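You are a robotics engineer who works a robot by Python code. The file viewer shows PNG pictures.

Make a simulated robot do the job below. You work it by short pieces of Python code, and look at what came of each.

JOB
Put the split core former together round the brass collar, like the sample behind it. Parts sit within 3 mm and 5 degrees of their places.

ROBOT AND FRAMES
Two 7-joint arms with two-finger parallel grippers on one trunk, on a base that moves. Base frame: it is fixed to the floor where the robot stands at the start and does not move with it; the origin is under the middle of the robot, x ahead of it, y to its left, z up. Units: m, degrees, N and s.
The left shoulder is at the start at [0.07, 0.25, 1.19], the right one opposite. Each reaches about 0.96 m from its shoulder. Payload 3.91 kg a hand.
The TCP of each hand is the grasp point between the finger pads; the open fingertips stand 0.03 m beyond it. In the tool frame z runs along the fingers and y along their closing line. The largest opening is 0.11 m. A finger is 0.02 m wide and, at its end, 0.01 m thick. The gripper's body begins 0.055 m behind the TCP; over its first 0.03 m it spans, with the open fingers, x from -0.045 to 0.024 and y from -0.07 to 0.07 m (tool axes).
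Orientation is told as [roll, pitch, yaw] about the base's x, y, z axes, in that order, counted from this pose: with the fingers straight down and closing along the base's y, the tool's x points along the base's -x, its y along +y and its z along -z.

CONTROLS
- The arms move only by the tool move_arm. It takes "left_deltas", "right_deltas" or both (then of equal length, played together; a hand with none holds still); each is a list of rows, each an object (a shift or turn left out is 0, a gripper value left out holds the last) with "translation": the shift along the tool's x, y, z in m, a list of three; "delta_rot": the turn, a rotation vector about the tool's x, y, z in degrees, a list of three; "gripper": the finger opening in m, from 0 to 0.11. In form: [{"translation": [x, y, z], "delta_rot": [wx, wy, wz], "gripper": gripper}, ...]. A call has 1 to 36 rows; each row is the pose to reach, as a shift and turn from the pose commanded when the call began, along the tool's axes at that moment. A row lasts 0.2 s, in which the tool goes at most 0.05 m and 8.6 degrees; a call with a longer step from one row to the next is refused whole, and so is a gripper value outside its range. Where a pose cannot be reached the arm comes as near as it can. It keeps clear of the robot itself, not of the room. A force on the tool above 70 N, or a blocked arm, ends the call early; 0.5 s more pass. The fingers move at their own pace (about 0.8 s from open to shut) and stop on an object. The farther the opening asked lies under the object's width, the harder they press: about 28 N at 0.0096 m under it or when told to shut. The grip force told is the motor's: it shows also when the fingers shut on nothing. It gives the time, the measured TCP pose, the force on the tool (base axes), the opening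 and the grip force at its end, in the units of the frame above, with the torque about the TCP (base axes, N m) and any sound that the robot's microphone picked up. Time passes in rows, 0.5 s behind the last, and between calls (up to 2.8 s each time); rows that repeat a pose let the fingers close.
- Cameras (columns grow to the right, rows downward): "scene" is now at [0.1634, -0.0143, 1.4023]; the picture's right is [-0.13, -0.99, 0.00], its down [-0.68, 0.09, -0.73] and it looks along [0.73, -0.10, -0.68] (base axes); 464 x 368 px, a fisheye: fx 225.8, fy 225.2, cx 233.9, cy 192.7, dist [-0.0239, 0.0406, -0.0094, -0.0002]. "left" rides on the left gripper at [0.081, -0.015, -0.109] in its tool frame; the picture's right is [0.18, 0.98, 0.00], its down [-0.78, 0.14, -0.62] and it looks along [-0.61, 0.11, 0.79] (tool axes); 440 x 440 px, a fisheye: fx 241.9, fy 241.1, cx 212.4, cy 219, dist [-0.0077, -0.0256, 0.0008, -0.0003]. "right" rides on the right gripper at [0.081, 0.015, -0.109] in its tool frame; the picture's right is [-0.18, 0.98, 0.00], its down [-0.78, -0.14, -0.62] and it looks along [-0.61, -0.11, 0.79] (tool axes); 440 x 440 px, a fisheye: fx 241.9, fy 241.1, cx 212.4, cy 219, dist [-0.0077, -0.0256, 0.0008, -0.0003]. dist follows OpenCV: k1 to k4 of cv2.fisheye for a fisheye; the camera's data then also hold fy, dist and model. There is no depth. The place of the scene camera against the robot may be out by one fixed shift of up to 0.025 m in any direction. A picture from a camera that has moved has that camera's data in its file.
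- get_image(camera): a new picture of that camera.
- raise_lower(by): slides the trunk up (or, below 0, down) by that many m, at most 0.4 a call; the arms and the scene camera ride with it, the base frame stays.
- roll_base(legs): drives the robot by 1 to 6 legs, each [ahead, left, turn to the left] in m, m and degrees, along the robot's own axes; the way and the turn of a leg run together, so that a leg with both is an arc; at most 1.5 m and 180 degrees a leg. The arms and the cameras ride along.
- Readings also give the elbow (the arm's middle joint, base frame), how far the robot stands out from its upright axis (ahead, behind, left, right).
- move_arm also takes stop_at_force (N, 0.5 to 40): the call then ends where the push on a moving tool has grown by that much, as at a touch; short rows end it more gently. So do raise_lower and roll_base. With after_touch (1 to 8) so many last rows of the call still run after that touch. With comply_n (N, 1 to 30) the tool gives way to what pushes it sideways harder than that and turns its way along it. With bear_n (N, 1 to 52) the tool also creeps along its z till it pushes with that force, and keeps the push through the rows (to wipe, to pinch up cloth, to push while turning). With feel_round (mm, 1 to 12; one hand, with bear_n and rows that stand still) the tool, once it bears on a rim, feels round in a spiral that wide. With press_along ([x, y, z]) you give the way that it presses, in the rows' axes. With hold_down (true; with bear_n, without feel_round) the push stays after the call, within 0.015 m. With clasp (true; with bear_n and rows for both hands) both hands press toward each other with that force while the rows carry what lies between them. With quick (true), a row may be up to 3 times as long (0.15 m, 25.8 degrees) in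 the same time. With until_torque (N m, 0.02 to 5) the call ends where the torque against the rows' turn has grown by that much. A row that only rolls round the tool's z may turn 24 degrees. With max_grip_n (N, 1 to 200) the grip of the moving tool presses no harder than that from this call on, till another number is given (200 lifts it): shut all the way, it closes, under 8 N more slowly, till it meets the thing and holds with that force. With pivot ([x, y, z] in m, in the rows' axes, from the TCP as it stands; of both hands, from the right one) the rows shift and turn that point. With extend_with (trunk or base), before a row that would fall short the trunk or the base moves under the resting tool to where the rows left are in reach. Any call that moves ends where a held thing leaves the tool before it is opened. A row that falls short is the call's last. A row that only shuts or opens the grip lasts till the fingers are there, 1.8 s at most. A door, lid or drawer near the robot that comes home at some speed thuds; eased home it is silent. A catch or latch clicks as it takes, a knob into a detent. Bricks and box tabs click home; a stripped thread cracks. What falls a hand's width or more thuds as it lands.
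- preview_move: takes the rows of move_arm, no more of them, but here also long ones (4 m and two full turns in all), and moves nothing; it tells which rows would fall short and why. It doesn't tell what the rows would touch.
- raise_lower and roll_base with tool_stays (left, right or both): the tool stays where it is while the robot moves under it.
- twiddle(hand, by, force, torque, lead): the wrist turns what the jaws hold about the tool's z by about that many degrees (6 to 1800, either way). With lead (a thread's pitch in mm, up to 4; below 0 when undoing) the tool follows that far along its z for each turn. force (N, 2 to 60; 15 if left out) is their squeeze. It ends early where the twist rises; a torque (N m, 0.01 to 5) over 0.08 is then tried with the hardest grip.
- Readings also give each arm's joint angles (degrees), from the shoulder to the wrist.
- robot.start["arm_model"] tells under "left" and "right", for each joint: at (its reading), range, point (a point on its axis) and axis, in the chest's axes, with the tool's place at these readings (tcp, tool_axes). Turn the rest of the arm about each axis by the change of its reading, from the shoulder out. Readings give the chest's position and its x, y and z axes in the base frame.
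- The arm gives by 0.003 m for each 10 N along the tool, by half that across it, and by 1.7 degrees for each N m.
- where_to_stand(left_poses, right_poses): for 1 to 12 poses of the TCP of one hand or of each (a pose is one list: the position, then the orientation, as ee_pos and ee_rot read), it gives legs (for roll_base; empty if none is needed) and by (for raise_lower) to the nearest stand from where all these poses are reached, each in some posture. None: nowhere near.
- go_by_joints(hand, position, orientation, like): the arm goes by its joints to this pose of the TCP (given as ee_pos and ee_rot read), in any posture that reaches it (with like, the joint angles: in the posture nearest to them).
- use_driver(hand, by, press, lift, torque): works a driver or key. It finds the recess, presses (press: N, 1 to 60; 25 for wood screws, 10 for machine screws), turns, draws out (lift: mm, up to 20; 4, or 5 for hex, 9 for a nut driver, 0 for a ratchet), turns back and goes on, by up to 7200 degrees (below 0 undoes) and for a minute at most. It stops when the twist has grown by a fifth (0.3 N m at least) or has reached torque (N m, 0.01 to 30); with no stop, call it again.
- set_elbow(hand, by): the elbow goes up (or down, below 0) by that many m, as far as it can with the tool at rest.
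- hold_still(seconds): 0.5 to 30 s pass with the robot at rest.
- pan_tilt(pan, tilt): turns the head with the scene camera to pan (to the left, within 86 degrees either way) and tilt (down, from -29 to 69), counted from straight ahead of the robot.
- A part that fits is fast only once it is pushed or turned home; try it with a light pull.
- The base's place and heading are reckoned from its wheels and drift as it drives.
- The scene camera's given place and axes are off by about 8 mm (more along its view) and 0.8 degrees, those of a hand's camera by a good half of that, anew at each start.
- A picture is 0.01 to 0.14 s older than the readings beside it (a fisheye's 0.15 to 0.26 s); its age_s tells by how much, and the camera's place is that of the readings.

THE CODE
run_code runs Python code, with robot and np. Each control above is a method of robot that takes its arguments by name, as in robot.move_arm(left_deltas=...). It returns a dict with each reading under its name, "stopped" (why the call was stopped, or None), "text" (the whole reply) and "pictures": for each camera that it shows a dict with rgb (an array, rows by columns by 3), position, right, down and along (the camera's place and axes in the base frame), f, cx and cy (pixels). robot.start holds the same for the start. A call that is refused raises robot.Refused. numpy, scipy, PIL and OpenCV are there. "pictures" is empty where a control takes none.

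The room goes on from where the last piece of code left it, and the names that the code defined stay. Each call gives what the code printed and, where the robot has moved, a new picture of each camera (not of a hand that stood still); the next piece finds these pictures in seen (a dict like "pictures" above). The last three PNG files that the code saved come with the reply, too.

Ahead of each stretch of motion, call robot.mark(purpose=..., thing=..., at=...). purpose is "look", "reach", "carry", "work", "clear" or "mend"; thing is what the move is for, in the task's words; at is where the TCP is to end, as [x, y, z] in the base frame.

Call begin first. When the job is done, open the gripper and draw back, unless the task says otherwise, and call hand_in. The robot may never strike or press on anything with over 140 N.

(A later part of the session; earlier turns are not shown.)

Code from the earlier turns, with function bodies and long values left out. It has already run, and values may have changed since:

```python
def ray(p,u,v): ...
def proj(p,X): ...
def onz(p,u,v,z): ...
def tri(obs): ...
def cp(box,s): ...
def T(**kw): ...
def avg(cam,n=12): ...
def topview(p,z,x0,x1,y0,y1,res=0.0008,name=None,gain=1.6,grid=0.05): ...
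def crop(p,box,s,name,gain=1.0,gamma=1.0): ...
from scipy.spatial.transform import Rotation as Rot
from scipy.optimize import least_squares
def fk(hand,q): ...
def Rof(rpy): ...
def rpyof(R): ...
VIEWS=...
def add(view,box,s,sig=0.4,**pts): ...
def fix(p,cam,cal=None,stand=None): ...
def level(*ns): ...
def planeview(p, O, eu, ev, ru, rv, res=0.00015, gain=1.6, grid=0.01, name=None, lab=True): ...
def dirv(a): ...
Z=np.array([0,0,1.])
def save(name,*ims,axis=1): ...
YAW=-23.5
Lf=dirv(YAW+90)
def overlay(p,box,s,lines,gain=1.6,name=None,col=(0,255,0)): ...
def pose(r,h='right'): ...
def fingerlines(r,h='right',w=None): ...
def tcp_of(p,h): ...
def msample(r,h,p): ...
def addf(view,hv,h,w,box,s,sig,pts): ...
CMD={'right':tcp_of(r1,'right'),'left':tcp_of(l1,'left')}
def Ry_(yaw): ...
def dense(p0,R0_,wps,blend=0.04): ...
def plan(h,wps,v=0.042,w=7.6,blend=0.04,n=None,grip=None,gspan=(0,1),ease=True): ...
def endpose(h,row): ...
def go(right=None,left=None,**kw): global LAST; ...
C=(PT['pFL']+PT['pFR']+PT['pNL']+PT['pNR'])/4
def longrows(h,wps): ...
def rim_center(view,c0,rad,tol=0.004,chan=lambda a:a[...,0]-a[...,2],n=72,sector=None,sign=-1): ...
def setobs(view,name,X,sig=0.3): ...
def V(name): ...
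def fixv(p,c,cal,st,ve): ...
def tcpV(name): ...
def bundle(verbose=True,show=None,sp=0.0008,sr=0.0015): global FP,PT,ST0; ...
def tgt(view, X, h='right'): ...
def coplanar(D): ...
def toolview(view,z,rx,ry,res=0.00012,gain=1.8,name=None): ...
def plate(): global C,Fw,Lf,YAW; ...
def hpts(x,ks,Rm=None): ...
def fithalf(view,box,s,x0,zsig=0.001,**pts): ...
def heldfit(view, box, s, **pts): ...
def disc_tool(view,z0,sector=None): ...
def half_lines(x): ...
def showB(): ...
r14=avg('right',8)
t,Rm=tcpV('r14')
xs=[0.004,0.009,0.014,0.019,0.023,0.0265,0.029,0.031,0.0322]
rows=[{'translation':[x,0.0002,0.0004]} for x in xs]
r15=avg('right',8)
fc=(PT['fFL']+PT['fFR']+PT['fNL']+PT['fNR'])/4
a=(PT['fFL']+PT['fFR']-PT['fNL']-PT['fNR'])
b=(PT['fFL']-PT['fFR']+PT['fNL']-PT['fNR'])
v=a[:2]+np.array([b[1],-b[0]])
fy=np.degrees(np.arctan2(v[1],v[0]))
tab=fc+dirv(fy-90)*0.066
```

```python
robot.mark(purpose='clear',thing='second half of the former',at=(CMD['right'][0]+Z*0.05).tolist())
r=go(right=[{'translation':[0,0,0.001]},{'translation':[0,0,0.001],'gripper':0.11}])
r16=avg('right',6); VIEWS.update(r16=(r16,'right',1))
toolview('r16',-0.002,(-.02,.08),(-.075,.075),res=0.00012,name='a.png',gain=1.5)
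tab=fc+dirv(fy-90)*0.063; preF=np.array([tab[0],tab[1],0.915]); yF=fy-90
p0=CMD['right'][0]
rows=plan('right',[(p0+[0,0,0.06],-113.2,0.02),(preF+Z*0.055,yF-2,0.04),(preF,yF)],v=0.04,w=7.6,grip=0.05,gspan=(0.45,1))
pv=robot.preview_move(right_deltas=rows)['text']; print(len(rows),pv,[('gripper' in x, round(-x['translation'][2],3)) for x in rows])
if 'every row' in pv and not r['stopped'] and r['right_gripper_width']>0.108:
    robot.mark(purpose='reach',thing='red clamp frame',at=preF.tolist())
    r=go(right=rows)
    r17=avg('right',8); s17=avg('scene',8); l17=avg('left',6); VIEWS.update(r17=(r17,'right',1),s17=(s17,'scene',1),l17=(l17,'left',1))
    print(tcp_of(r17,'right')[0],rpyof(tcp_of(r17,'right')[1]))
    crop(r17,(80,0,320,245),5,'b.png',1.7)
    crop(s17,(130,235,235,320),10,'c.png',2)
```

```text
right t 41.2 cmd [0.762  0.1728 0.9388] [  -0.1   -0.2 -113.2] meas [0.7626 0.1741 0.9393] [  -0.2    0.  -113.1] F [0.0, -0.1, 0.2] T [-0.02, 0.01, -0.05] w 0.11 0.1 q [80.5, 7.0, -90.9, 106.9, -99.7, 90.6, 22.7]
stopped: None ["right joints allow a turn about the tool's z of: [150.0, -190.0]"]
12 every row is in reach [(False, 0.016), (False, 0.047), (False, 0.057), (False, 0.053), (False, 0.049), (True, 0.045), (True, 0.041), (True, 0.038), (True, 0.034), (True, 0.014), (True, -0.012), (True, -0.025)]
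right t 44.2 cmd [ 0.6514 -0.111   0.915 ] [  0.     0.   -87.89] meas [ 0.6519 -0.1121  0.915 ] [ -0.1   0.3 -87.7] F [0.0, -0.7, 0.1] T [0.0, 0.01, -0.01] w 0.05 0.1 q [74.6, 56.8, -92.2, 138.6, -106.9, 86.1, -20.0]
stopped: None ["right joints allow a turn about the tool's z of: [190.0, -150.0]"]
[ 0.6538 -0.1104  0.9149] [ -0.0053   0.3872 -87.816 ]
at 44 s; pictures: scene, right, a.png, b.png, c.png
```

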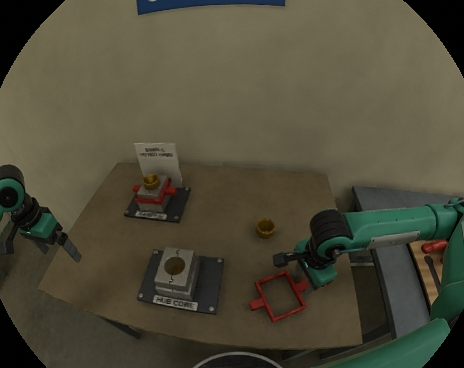

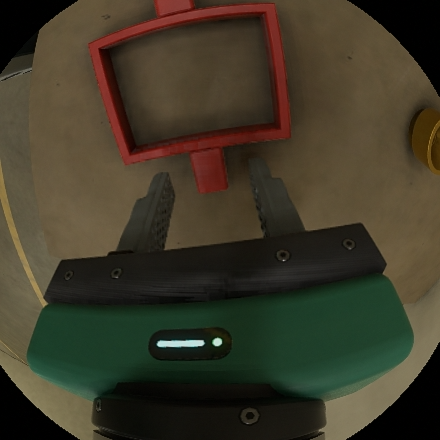

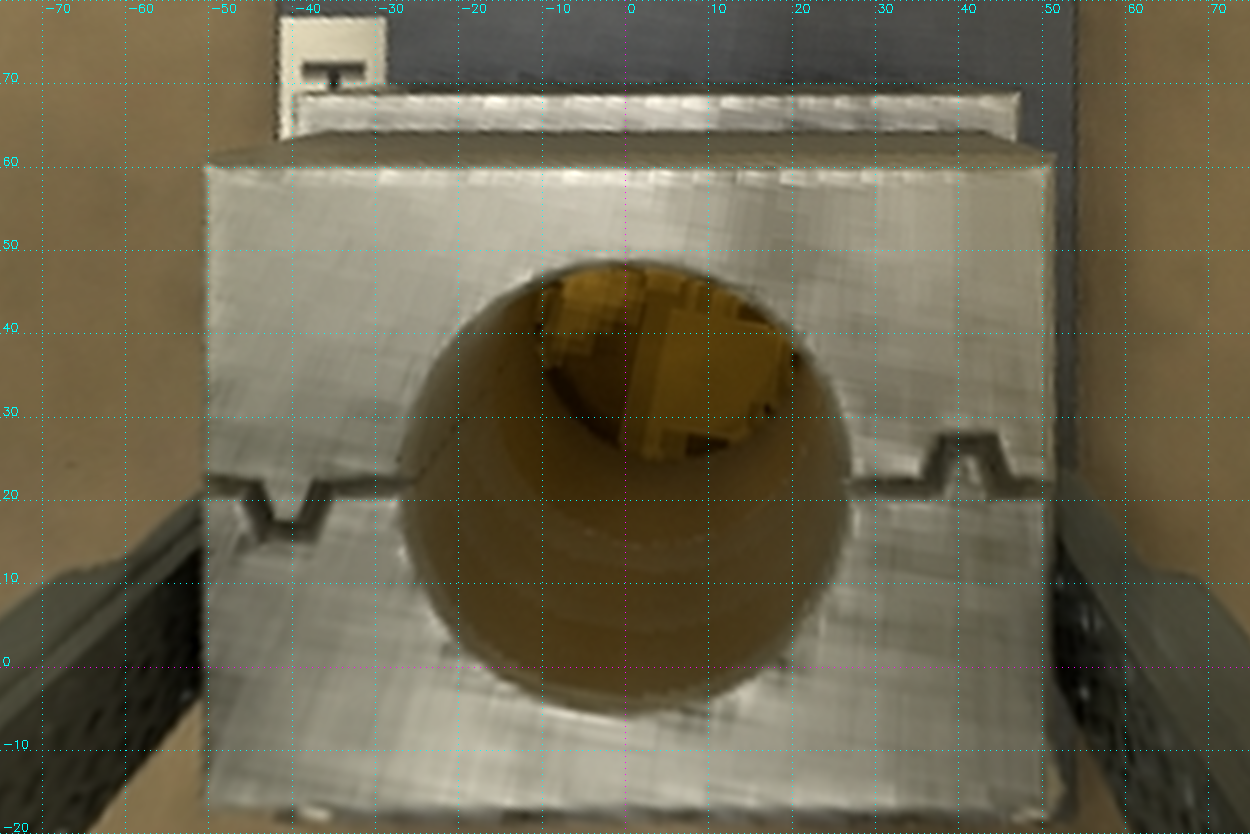

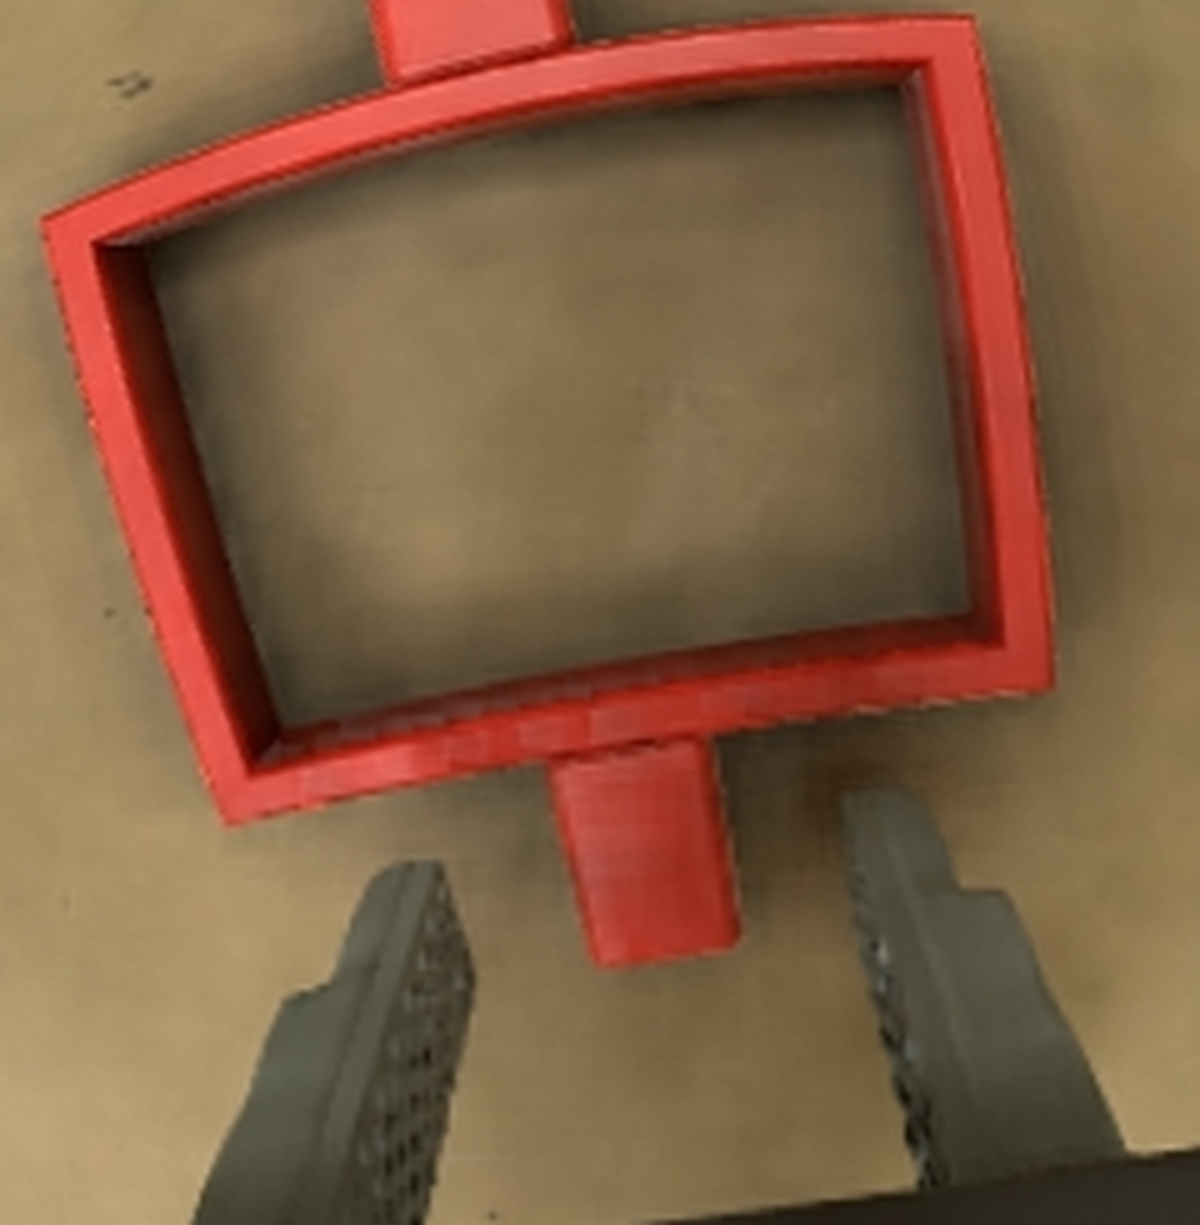

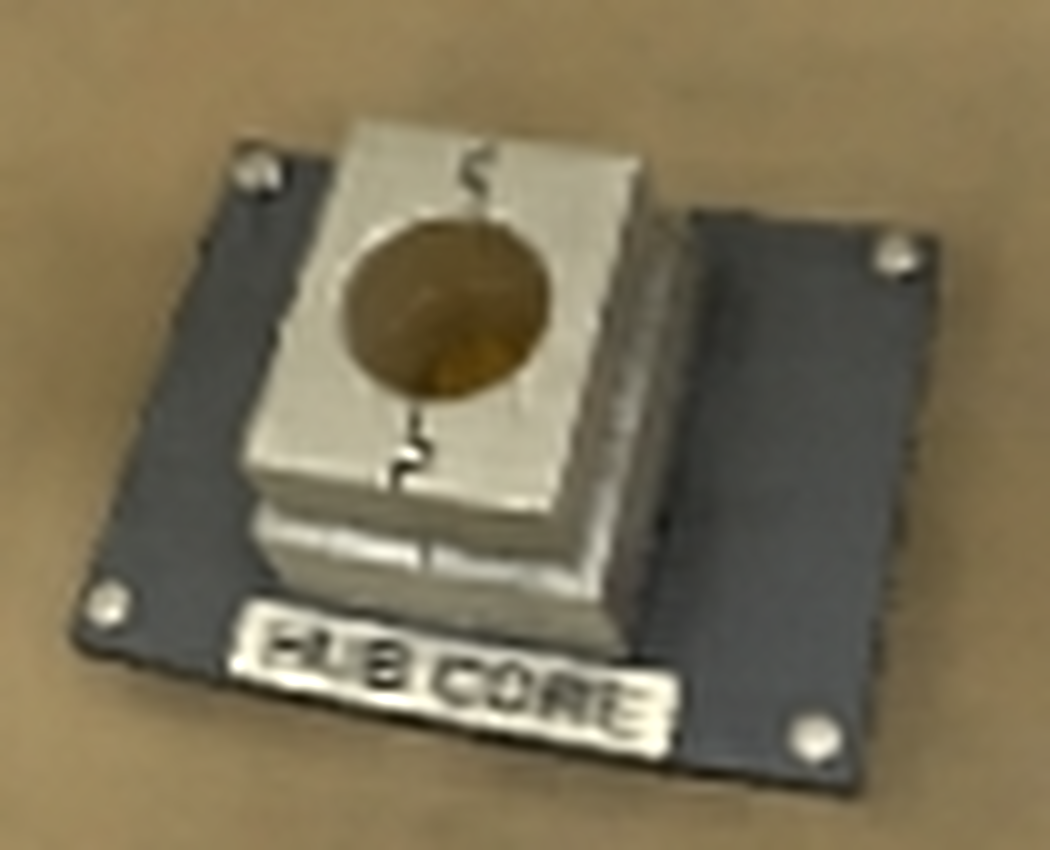

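```python
mid=lambda a,b:((a[0]+b[0])/2,(a[1]+b[1])/2)
FO=dict(NL=(41,219),FL=(974,15),FR=(1055,690),NR=(224,828)); FI=dict(NL=(92,242),FL=(930,63),FR=(1003,645),NR=(249,775)); FB=dict(NL=(149,252),FL=(902,87),FR=(966,611),NR=(280,728))
add('r17',(80,0),5,0.4,d1=(131,84),**{'f'+k:mid(FO[k],FI[k]) for k in FO})
add('r13',(80,0),5,0.4,pNL=(48,50),lNL=(43,238),lFL=(157,193))
add('r15',(80,0),5,0.4,pNL=(40,191),lNL=(50,406),lFL=(163,362))
bundle(show=['disc','d1','d2','fun','pNR','lFR','ABL','fFL','fFR','fNL','fNR']); plate()
p=V('r17'); f=cp((80,0),5); zt=PT['fFL'][2]
for nm,D,z in (('outer',FO,zt),('inner',FI,zt),('bottom',FB,PT['d1'][2])):
    Q={k:onz(p,*f(*v),z) for k,v in D.items()}
    print(nm,np.mean(list(Q.values()),0),[round(np.linalg.norm(Q[a]-Q[b])*1000,1) for a,b in (('NL','FL'),('NR','FR'),('NL','NR'),('FL','FR'))])
toolview('r17',tcpV('r17')[0][2]-zt,(-.035,.13),(-.08,.08),res=0.00015,name='a.png',gain=1.5)
```

```text
cost 56.767740027349205 405
{'scene': array([-0.01  , -0.0066, -0.0185, -0.0029, -0.0105, -0.0091]), 'left': array([ 0.0017, -0.    ,  0.011 , -0.0037,  0.0014, -0.0052]), 'right': array([ 0.0005,  0.0057,  0.0038, -0.0044,  0.006 , -0.002 ])} [-0.0017 -0.0009  0.0007] [0.0096 0.0011 0.0302]
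{'s0': {'pNL': [0.1, -0.8]}, 'r0': {}, 'l0': {}, 's1': {}, 'r1': {'fFL': [0.3, 0.7]}, 'l1': {}, 'r2': {}, 'l2': {'lNL': [-0.1, 1.1]}, 'r3': {}, 'r7': {}, 'r9': {}, 'r13': {}, 'r15': {}, 'r17': {}, 'f': [[-0.1, -0.2], [-0.0, 0.1], [0.1, -0.2], [0.1, 1.1], [0.2, 0.5], [0.3, -0.6], [-0.2, 0.3], [-0.1, -0.4], [-0.1, 0.2], [0.2, 0.3], [0.3, 0.1], [-0.3, 0.1], [-0.1, -0.0]]}
{'s0': [0.1, 0.1, 0.0, 0.3, -0.2, 0.0], 'r0': [0.0, -0.1, 0.0, 0.0, -0.1, -0.4], 'l0': [-0.1, 0.1, -0.0, -0.1, 0.1, 0.4], 's1': [-0.1, 0.0, 0.0, -0.2, 0.3, 0.3], 'r1': [-0.2, 0.5, 0.1, -0.1, 0.4, 0.3], 'l1': [-1.0, -0.2, 0.9, -0.6, 0.4, -0.8], 'r2': [-0.3, -1.0, -1.1, -0.8, -0.2, -0.1], 'l2': [1.2, -0.6, -0.2, 0.2, -0.9, 0.7], 'r3': [0.6, 0.9, 0.4, 0.2, 0.2, 0.3], 'r7': [-0.5, -0.3, 0.6, 0.0, 0.8, 0.2], 'r9': [0.6, 0.3, -0.0, 0.1, -0.1, -0.0], 'r13': [-0.1, 0.9, 0.5, 0.5, 0.1, 0.1], 'r15': [0.8, -0.4, -0.2, -0.1, -0.2, -0.1], 'r17': [-0.9, -0.2, -1.3, -0.3, 0.1, 0.4]}
ABL [ 0.8635 -0.2312  0.9317] [0.0011 0.0008 0.0028]
d1 [0.5969 0.0185 0.8507] [0.0006 0.0006 0.0025]
d2 [0.6602 0.0492 0.8506] [0.0008 0.0008 0.0026]
disc [0.7714 0.194  0.874 ] [0.0004 0.0004 0.0024]
fFL [ 0.7047 -0.0011  0.866 ] [0.0006 0.0005 0.0025]
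fFR [ 0.7077 -0.0908  0.8661] [0.0006 0.0006 0.0025]
fNL [ 0.5902 -0.0052  0.866 ] [0.0007 0.0006 0.0025]
fNR [ 0.5935 -0.0953  0.8661] [0.0007 0.0007 0.0025]
fun [ 0.866  -0.0899  0.8845] [0.0007 0.0006 0.0026]
lFR [0.6917 0.1625 0.8629] [0.0005 0.0004 0.0024]
pNR [0.6663 0.1325 0.8666] [0.0006 0.0006 0.0024]
C [0.7712 0.1939 0.8629] YAW -23.078404344173787
outer [ 0.6491 -0.0481  0.866 ] [np.float64(121.6), np.float64(121.7), np.float64(97.4), np.float64(97.5)]
inner [ 0.6489 -0.0481  0.866 ] [np.float64(108.0), np.float64(107.7), np.float64(83.2), np.float64(82.5)]
bottom [ 0.6489 -0.0483  0.8507] [np.float64(105.7), np.float64(105.3), np.float64(79.4), np.float64(80.7)]
at 44 s; pictures: a.png
```

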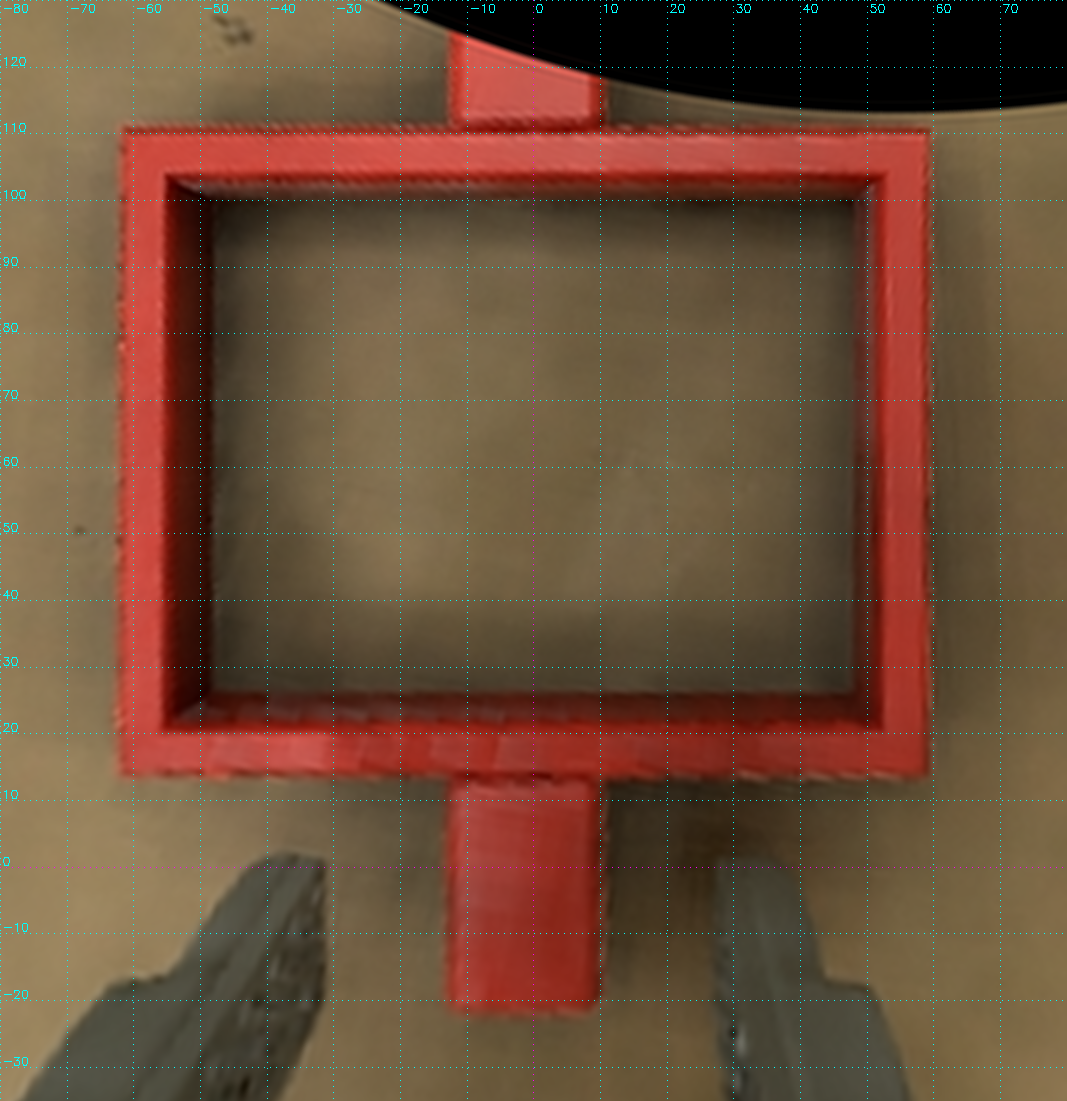

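```python
addf('r17','r17','right',.05,(80,0),5,.6,{(1,-1):(442,860),(1,1):(840,794),(-1,-1):(477,975)})
bundle(show=['disc','d1','fun','lFR','ABL','fFL','fFR','fNL','fNR']); plate()
t,Rm=tcpV('r17'); fc=(PT['fFL']+PT['fFR']+PT['fNL']+PT['fNR'])/4
a=(PT['fFL']+PT['fFR']-PT['fNL']-PT['fNR']); b=(PT['fFL']-PT['fFR']+PT['fNL']-PT['fNR'])
v=a[:2]+np.array([b[1],-b[0]]); fy=np.degrees(np.arctan2(v[1],v[0]))
print(t,rpyof(Rm),fy,'frame in tool',Rm.T@(fc-t),'table below tcp',t[2]-PT['d1'][2])
```

```text
cost 58.16136622609051 411
{'scene': array([-0.01  , -0.0068, -0.0184, -0.0031, -0.0105, -0.0092]), 'left': array([ 0.0017, -0.    ,  0.0112, -0.0035,  0.0012, -0.0053]), 'right': array([ 0.0006,  0.0057,  0.0039, -0.0044,  0.0058, -0.0021])} [-0.0017 -0.0009  0.0007] [0.0095 0.001  0.0302]
{'s0': {'pNL': [0.1, -0.8]}, 'r0': {}, 'l0': {}, 's1': {}, 'r1': {'fFL': [0.3, 0.7]}, 'l1': {}, 'r2': {}, 'l2': {'lNL': [-0.1, 1.1]}, 'r3': {}, 'r7': {}, 'r9': {}, 'r13': {}, 'r15': {}, 'r17': {}, 'f': [[-0.1, -0.0], [-0.1, -0.1], [-0.1, -0.0], [-0.0, 0.9], [0.2, 0.6], [0.3, -0.8], [-0.3, 0.4], [-0.0, -0.5], [-0.0, 0.2], [0.1, 0.3], [0.3, 0.1], [-0.3, 0.2], [-0.1, -0.1], [-0.2, -0.4], [0.4, -0.1], [0.2, 0.6]]}
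{'s0': [0.1, 0.0, 0.0, 0.3, -0.2, 0.0], 'r0': [0.0, -0.1, 0.0, 0.0, -0.1, -0.4], 'l0': [-0.1, 0.1, -0.0, -0.1, 0.1, 0.4], 's1': [-0.1, 0.0, 0.0, -0.2, 0.3, 0.3], 'r1': [-0.2, 0.5, 0.1, -0.1, 0.4, 0.3], 'l1': [-1.1, -0.2, 0.9, -0.6, 0.4, -0.8], 'r2': [-0.3, -1.0, -1.1, -0.8, -0.2, -0.1], 'l2': [1.1, -0.6, -0.2, 0.2, -0.9, 0.7], 'r3': [0.6, 0.9, 0.4, 0.2, 0.2, 0.3], 'r7': [-0.4, -0.3, 0.6, 0.0, 0.8, 0.2], 'r9': [0.6, 0.3, -0.0, 0.1, -0.2, 0.0], 'r13': [-0.1, 0.9, 0.5, 0.5, 0.0, 0.1], 'r15': [0.9, -0.3, -0.2, -0.1, -0.2, -0.1], 'r17': [-0.9, -0.2, -1.3, -0.3, 0.1, 0.4]}
ABL [ 0.8636 -0.2312  0.9316] [0.0011 0.0008 0.0028]
d1 [0.5969 0.0185 0.8506] [0.0006 0.0006 0.0025]
disc [0.7714 0.194  0.8739] [0.0004 0.0004 0.0024]
fFL [ 0.7047 -0.0011  0.8659] [0.0006 0.0005 0.0025]
fFR [ 0.7077 -0.0908  0.8661] [0.0006 0.0006 0.0025]
fNL [ 0.5902 -0.0052  0.866 ] [0.0007 0.0006 0.0025]
fNR [ 0.5935 -0.0953  0.866 ] [0.0007 0.0007 0.0025]
fun [ 0.8661 -0.0899  0.8844] [0.0007 0.0006 0.0026]
lFR [0.6917 0.1625 0.8629] [0.0005 0.0004 0.0024]
C [0.7713 0.1939 0.8629] YAW -23.076629673454438
[ 0.6529 -0.1105  0.9136] [ -0.0128   0.3688 -87.7957] 2.0795244346326003 frame in tool [ 0.0622 -0.0014  0.048 ] table below tcp 0.06301378747512043
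at 44 s; pictures: none, as the robot has not moved
```

```python
G=fc+dirv(fy-90)*0.0615; G[2]=t[2]-0.030; yF=fy-90-0.1
g=tgt('r17',G)
rows=plan('right',[(g+[0,0,0.015],yF,0.008),(g,yF)],v=0.012,grip=0.04)
rows+=[dict(rows[-1],gripper=0.0)]
robot.mark(purpose='reach',thing='red clamp frame',at=G.tolist())
r=go(right=rows,stop_at_force=10)
r18=avg('right',6); VIEWS.update(r18=(r18,'right',1))
print(tcp_of(r18,'right')[0],rpyof(tcp_of(r18,'right')[1]))
crop(r18,(60,0,320,245),5,'a.png',1.7)
```

```text
right t 47.0 cmd [ 0.6498 -0.11    0.885 ] [  0.     0.   -88.02] meas [ 0.6519 -0.11    0.885 ] [ -0.2   0.3 -87.7] F [-1.3, 0.0, 0.7] T [-0.16, -0.1, 0.01] w 0.0238 28.2 q [71.1, 56.0, -94.3, 137.0, -111.7, 84.1, -20.1]
stopped: None ["right joints allow a turn about the tool's z of: [210.0, -160.0]"]
[ 0.6512 -0.1089  0.8835] [ -0.1085   0.3866 -87.616 ]
at 47 s; pictures: scene, right, a.png
```

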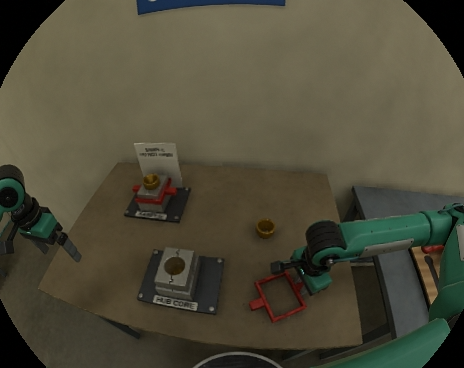

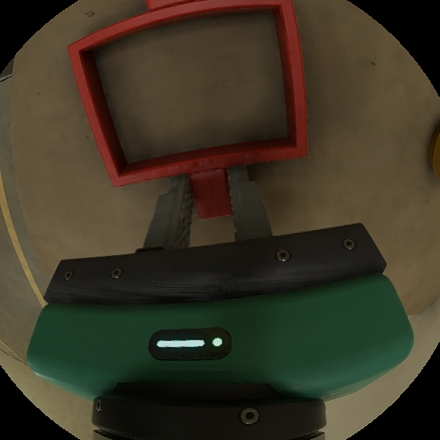

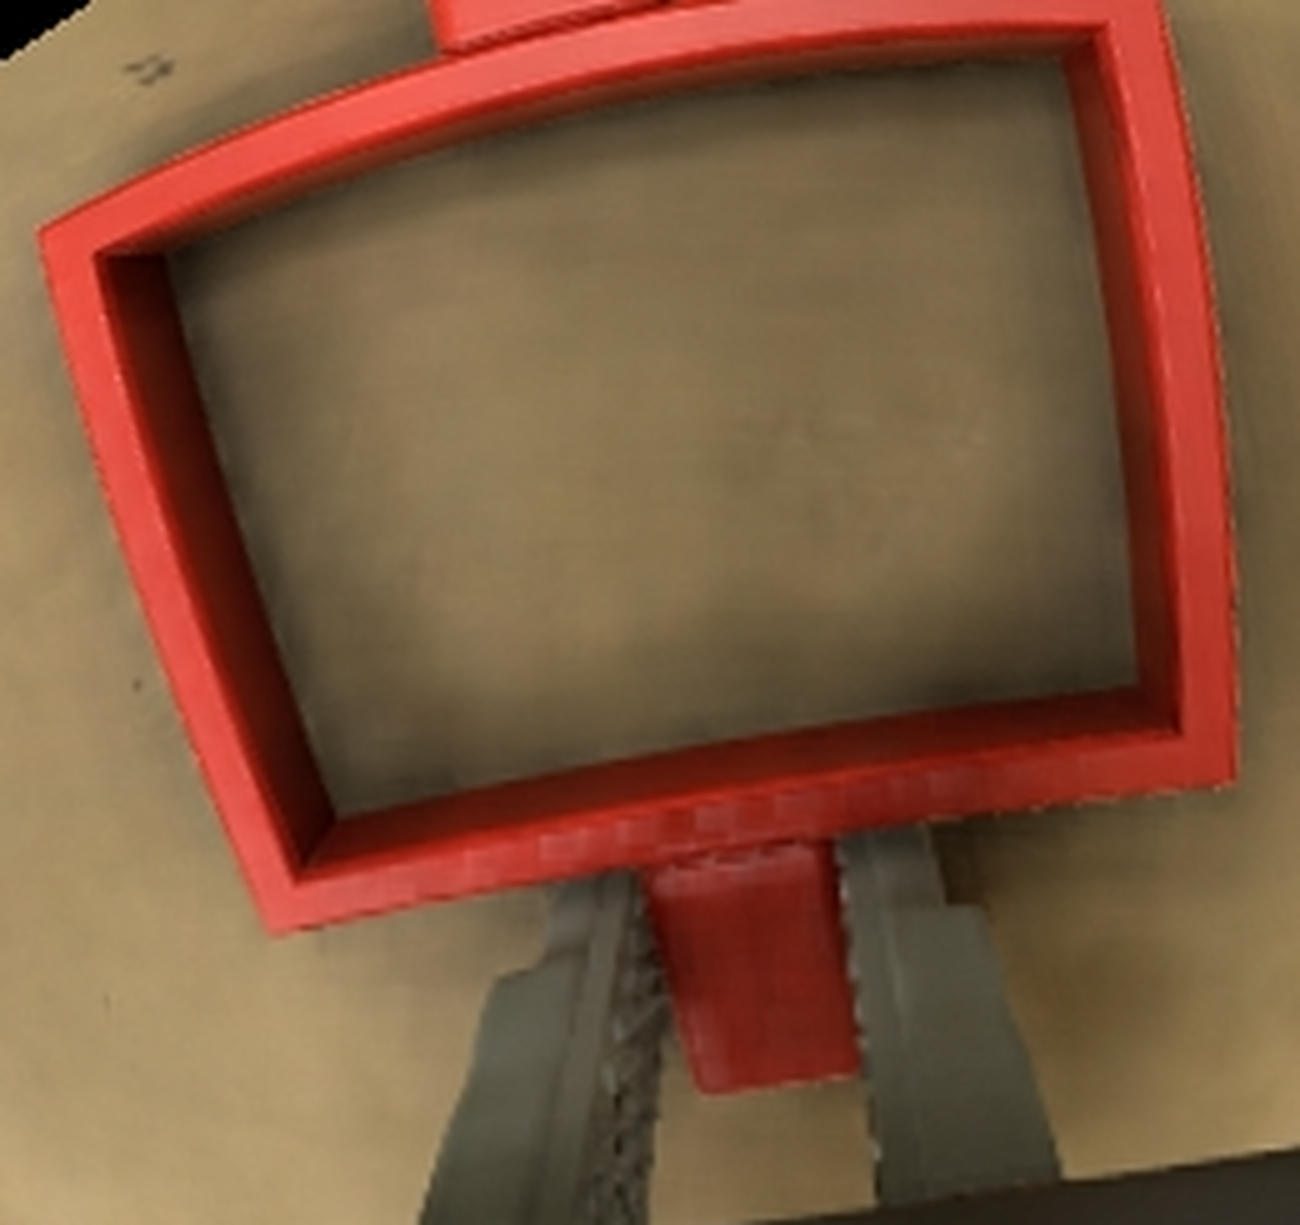

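```python
FO2=dict(NL=(36,236),FR=(1240,783),NR=(268,940)); FI2=dict(NL=(96,253),FL=(1106,25),FR=(1181,733),NR=(297,882))
FMo={'NL':(.0487,-.0608),'FL':(.0487,.0608),'FR':(-.0487,.0608),'NR':(-.0487,-.0608)}
FMi={'NL':(.0414,-.0539),'FL':(.0414,.0539),'FR':(-.0414,.0539),'NR':(-.0414,-.0539)}
def framefit(view,box,s,O_,I_):
    p=V(view); t,Rm=tcpV(view); f=cp(box,s)
    M=np.array([FMo[k]+(0,) for k in O_]+[FMi[k]+(0,) for k in I_]); uv=np.array([f(*O_[k]) for k in O_]+[f(*I_[k]) for k in I_])
    W=lambda x:t+(x[:3]+Rot.from_rotvec(np.radians(x[3:])).apply(M))@Rm.T
    so=least_squares(lambda x:((proj(p,W(x))-uv)/0.4).ravel(),[.06,0,0.018,0,0,0],x_scale=[.001]*3+[1]*3)
    print('frame in tool',(so.x[:3]*1000).round(1),so.x[3:].round(2),'res',(so.fun*.4).round(1)); return so.x
HF=framefit('r18',(60,0),5,FO2,FI2)
pre=C+Lf*0.0005-Lf*HF[0]; pre[2]=0.944+0.020+HF[2]+0.0154
p0=CMD['right'][0]; yP=YAW-90; OFF=np.array([-0.0005,0,0])
rows=plan('right',[([p0[0],p0[1],1.012],yF,0.07),([pre[0]+OFF[0],pre[1],1.014],yP,0.02),(pre+OFF,yP)],v=0.03,w=6)
pv=robot.preview_move(right_deltas=rows)['text']; print(len(rows),pv,pre)
if 'every row' in pv:
    robot.mark(purpose='carry',thing='red clamp frame',at=pre.tolist())
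    r=go(right=rows)
    r19=avg('right',8); VIEWS.update(r19=(r19,'right',1))
    print(tcp_of(r19,'right')[0],rpyof(tcp_of(r19,'right')[1]))
    crop(r19,(60,0,320,245),5,'a.png',1.7)
```

```text
frame in tool [60.7  0.  17.8] [-0.05 -0.53 -0.16] res [-0.2 -1.1 -0.1  0.2  0.5 -0.  -0.3  0.7 -0.6  0.5  0.7  0.  -0.1 -0.3]
15 every row is in reach [0.7477 0.1385 0.9972]
right t 50.3 cmd [0.7472 0.1385 0.9972] [   0.      0.   -113.08] meas [0.7491 0.1394 0.9981] [  -0.1   -0.2 -112.7] F [-0.1, -0.4, -2.1] T [-0.12, 0.07, -0.01] w 0.0238 28.3 q [85.7, 11.9, -87.2, 113.2, -93.2, 93.4, 23.5]
stopped: None ["right joints allow a turn about the tool's z of: [150.0, -190.0]"]
[0.7491 0.1399 0.9977] [  -0.0028   -0.0381 -112.6525]
at 50 s; pictures: scene, right, a.png
```

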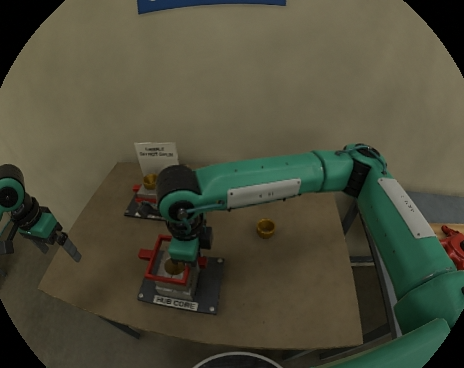

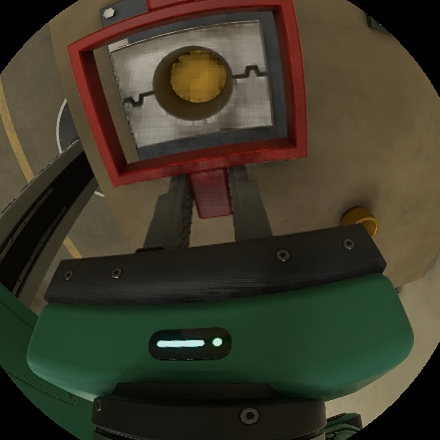

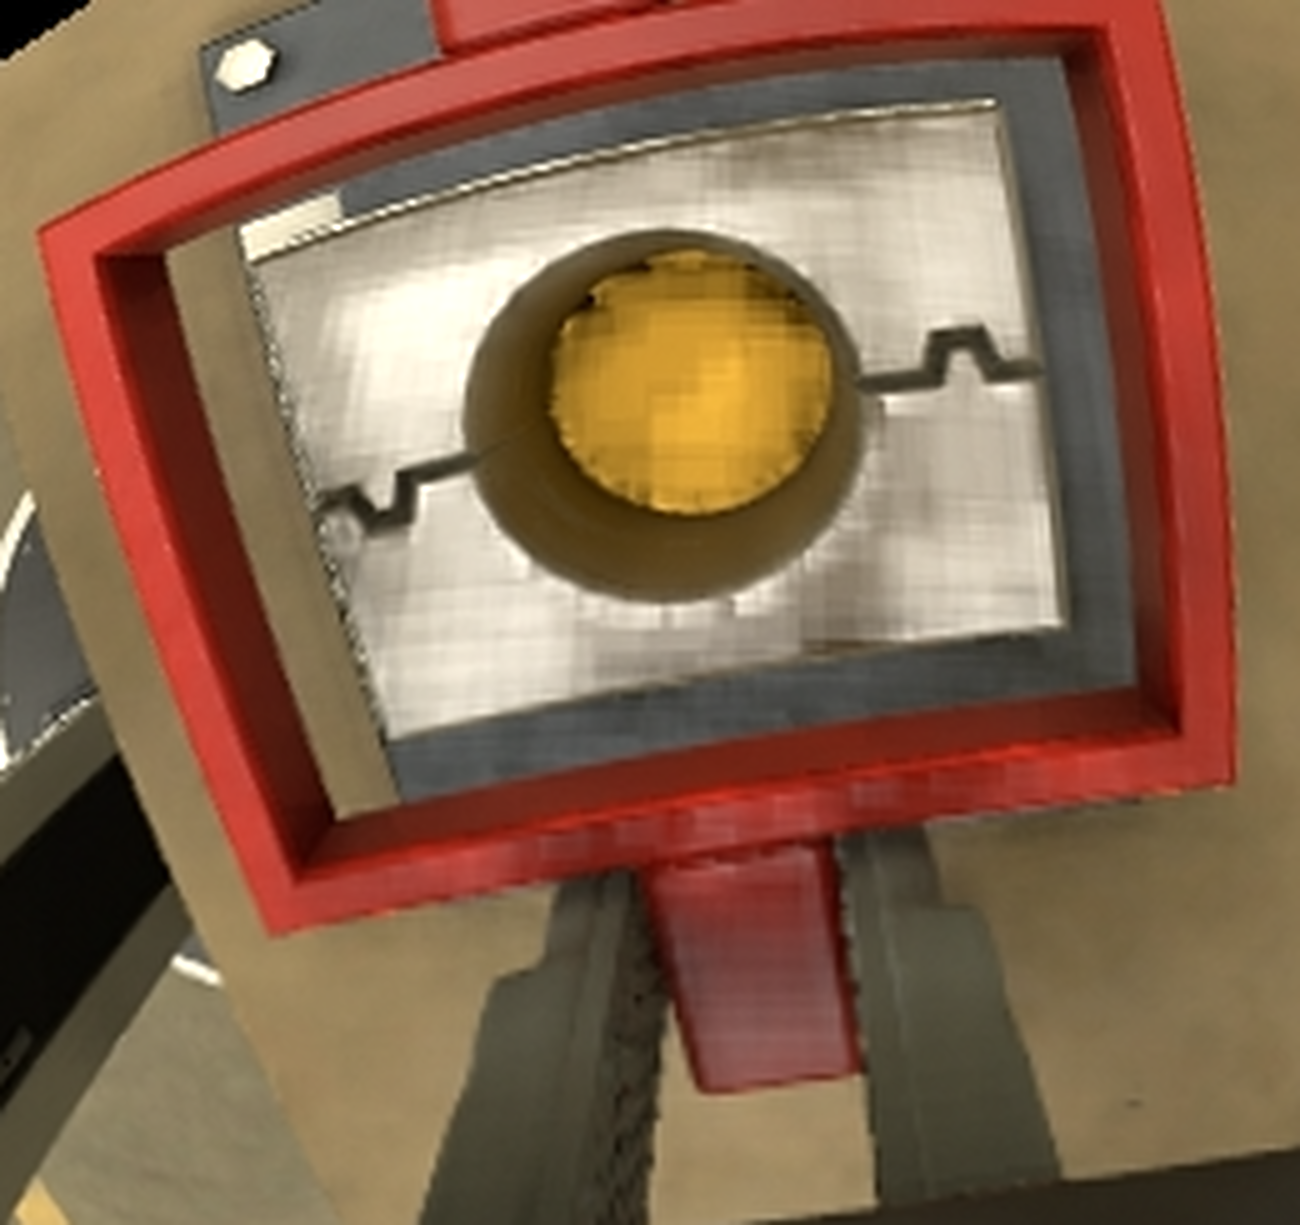

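```python
def rectfit(view,box,s,z0,pts,dims=(.038,.0505),zsig=0.002):
    p=V(view); t,Rm=tcpV(view); f=cp(box,s); sg={'NL':(-1,1),'FL':(1,1),'FR':(1,-1),'NR':(-1,-1)}
    uv=np.array([f(*v) for v in pts.values()])
    W=lambda x:np.array([x[:3]+dirv(x[3])*sg[k][0]*x[5]+dirv(x[3]+90)*sg[k][1]*x[4] for k in pts])
    so=least_squares(lambda x:np.concatenate([((proj(p,W(x))-uv)/0.4).ravel(),[(x[2]-z0)/zsig,(x[4]-dims[0])/.001,(x[5]-dims[1])/.0003]]),[C[0],C[1],z0,YAW,*dims],x_scale=[.001]*3+[1,.001,.001])
    x=so.x; print('block',x,'in tool',(Rm.T@(x[:3]-t)*1000).round(1),'yaw rel tool',x[3]-90-rpyof(Rm)[2],'res',(so.fun[:-3]*.4).round(1)); return x
BK=rectfit('r19',(60,0),5,0.943,dict(NL=(254,268),FL=(1000,110),FR=(1064,628),NR=(389,742)))
t,Rm=tcpV('r19')
c,rad,e=rim_center('r19',BK[:3],0.027,chan=lambda a:a[...,2],sign=1); print('bore',c,rad,e,(Rm.T@(c-t)*1000).round(1))
HF=framefit('r19',(60,0),5,dict(NL=(36,236),FR=(1238,782),NR=(269,939)),dict(NL=(97,254),FL=(1105,26),FR=(1180,733),NR=(298,881)))
save('a.png',toolview('r19',(Rm.T@(BK[:3]-t))[2],(0,.12),(-.07,.07),res=0.0002,gain=1.4),toolview('r19',HF[2]+0.0145,(0,.12),(-.07,.07),res=0.0002,gain=1.6))
```

```text
block [  0.7709   0.1951   0.9406 -22.8912   0.0383   0.0503] in tool [59.4 -1.1 57.1] yaw rel tool -0.23869382714767085 res [-0.3 -0.2 -0.2  0.3  0.4  0.   0.  -0.1]
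bore [0.7708 0.1953 0.9406] 0.027103127058145573 8.656228881501193e-05 [59.6 -1.3 57.1]
frame in tool [60.6 -0.  18.1] [-0.04 -0.37 -0.15] res [-0.1 -1.  -0.   0.3  0.5 -0.  -0.4  0.6 -0.5  0.5  0.6 -0.1 -0.2 -0.3]
at 50 s; pictures: a.png
```

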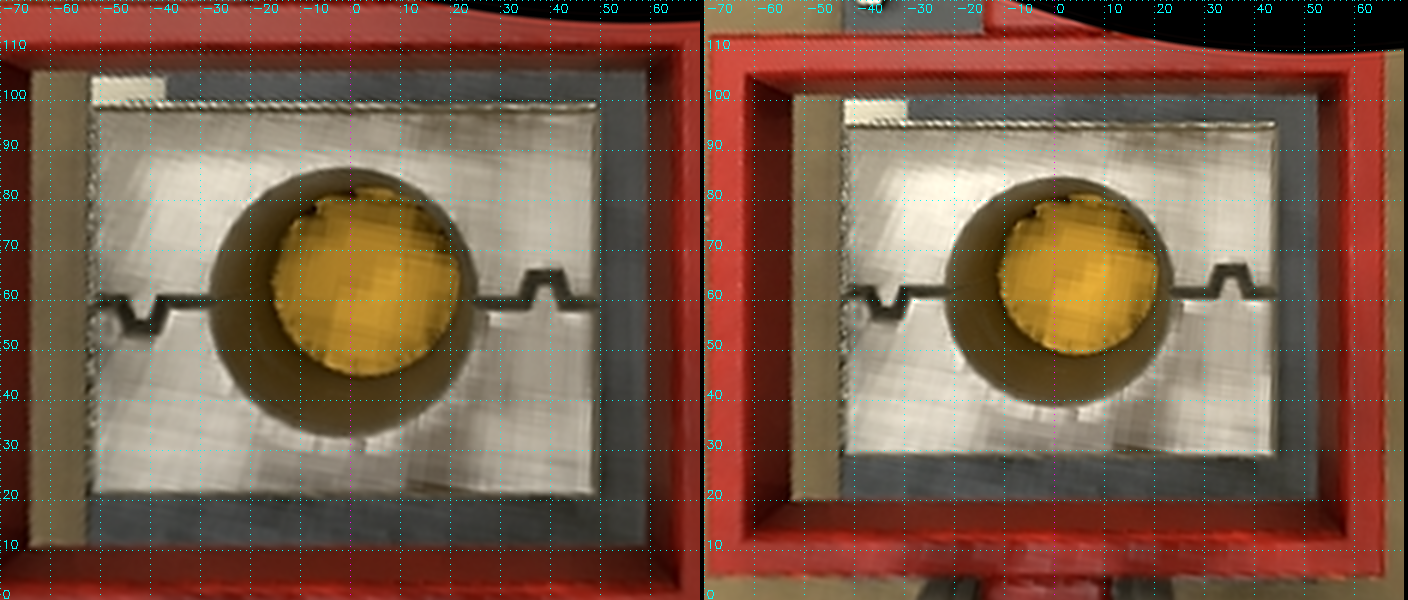

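```python
zs=[0.004,0.009,0.014]+list(np.arange(0.019,0.0541,0.005))+list(np.arange(0.056,0.0661,0.00125))
rows=[]
for i,z in enumerate(zs):
    k=min(1,(i+1)/3); rows.append({'translation':[-0.0011*k,-0.0016*k,float(z)],'delta_rot':[0,0,0.39*k]})
robot.mark(purpose='carry',thing='red clamp frame',at=(t+Rm@np.array([-.0011,-.0016,.06])).tolist())
r=go(right=rows,stop_at_force=3.5)
r20=avg('right',8); l20=avg('left',6); s20=avg('scene',6); VIEWS.update(r20=(r20,'right',1),l20=(l20,'left',1),s20=(s20,'scene',1))
print(tcp_of(r20,'right')[0],rpyof(tcp_of(r20,'right')[1]))
crop(r20,(60,0,320,245),5,'a.png',1.7)
crop(l20,(0,85,130,215),8,'b.png',1.9)
```

```text
right t 53.1 cmd [0.7453 0.1381 0.9312] [   0.      0.   -113.47] meas [0.7471 0.1384 0.948 ] [  -0.2    0.  -113.3] F [0.8, -0.5, -2.0] T [-0.11, -0.02, 0.0] w 0.0238 27.9 q [81.8, 12.2, -91.2, 113.1, -98.6, 90.3, 23.9]
stopped: stopped in row 12 (right hand): the force on the tool changed by as much as was asked; the commanded pose now lies on the row's line, as far along as the tool got ["right joints allow a turn about the tool's z of: [150.0, -190.0]", "stopped in row 12 (right hand): the force on the tool changed by as much as was asked; the commanded pose now lies on the row's line, as far along as the tool got"]
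[0.7473 0.1396 0.9495] [   0.0634    0.107  -113.2213]
at 53 s; pictures: scene, right, a.png, b.png
```

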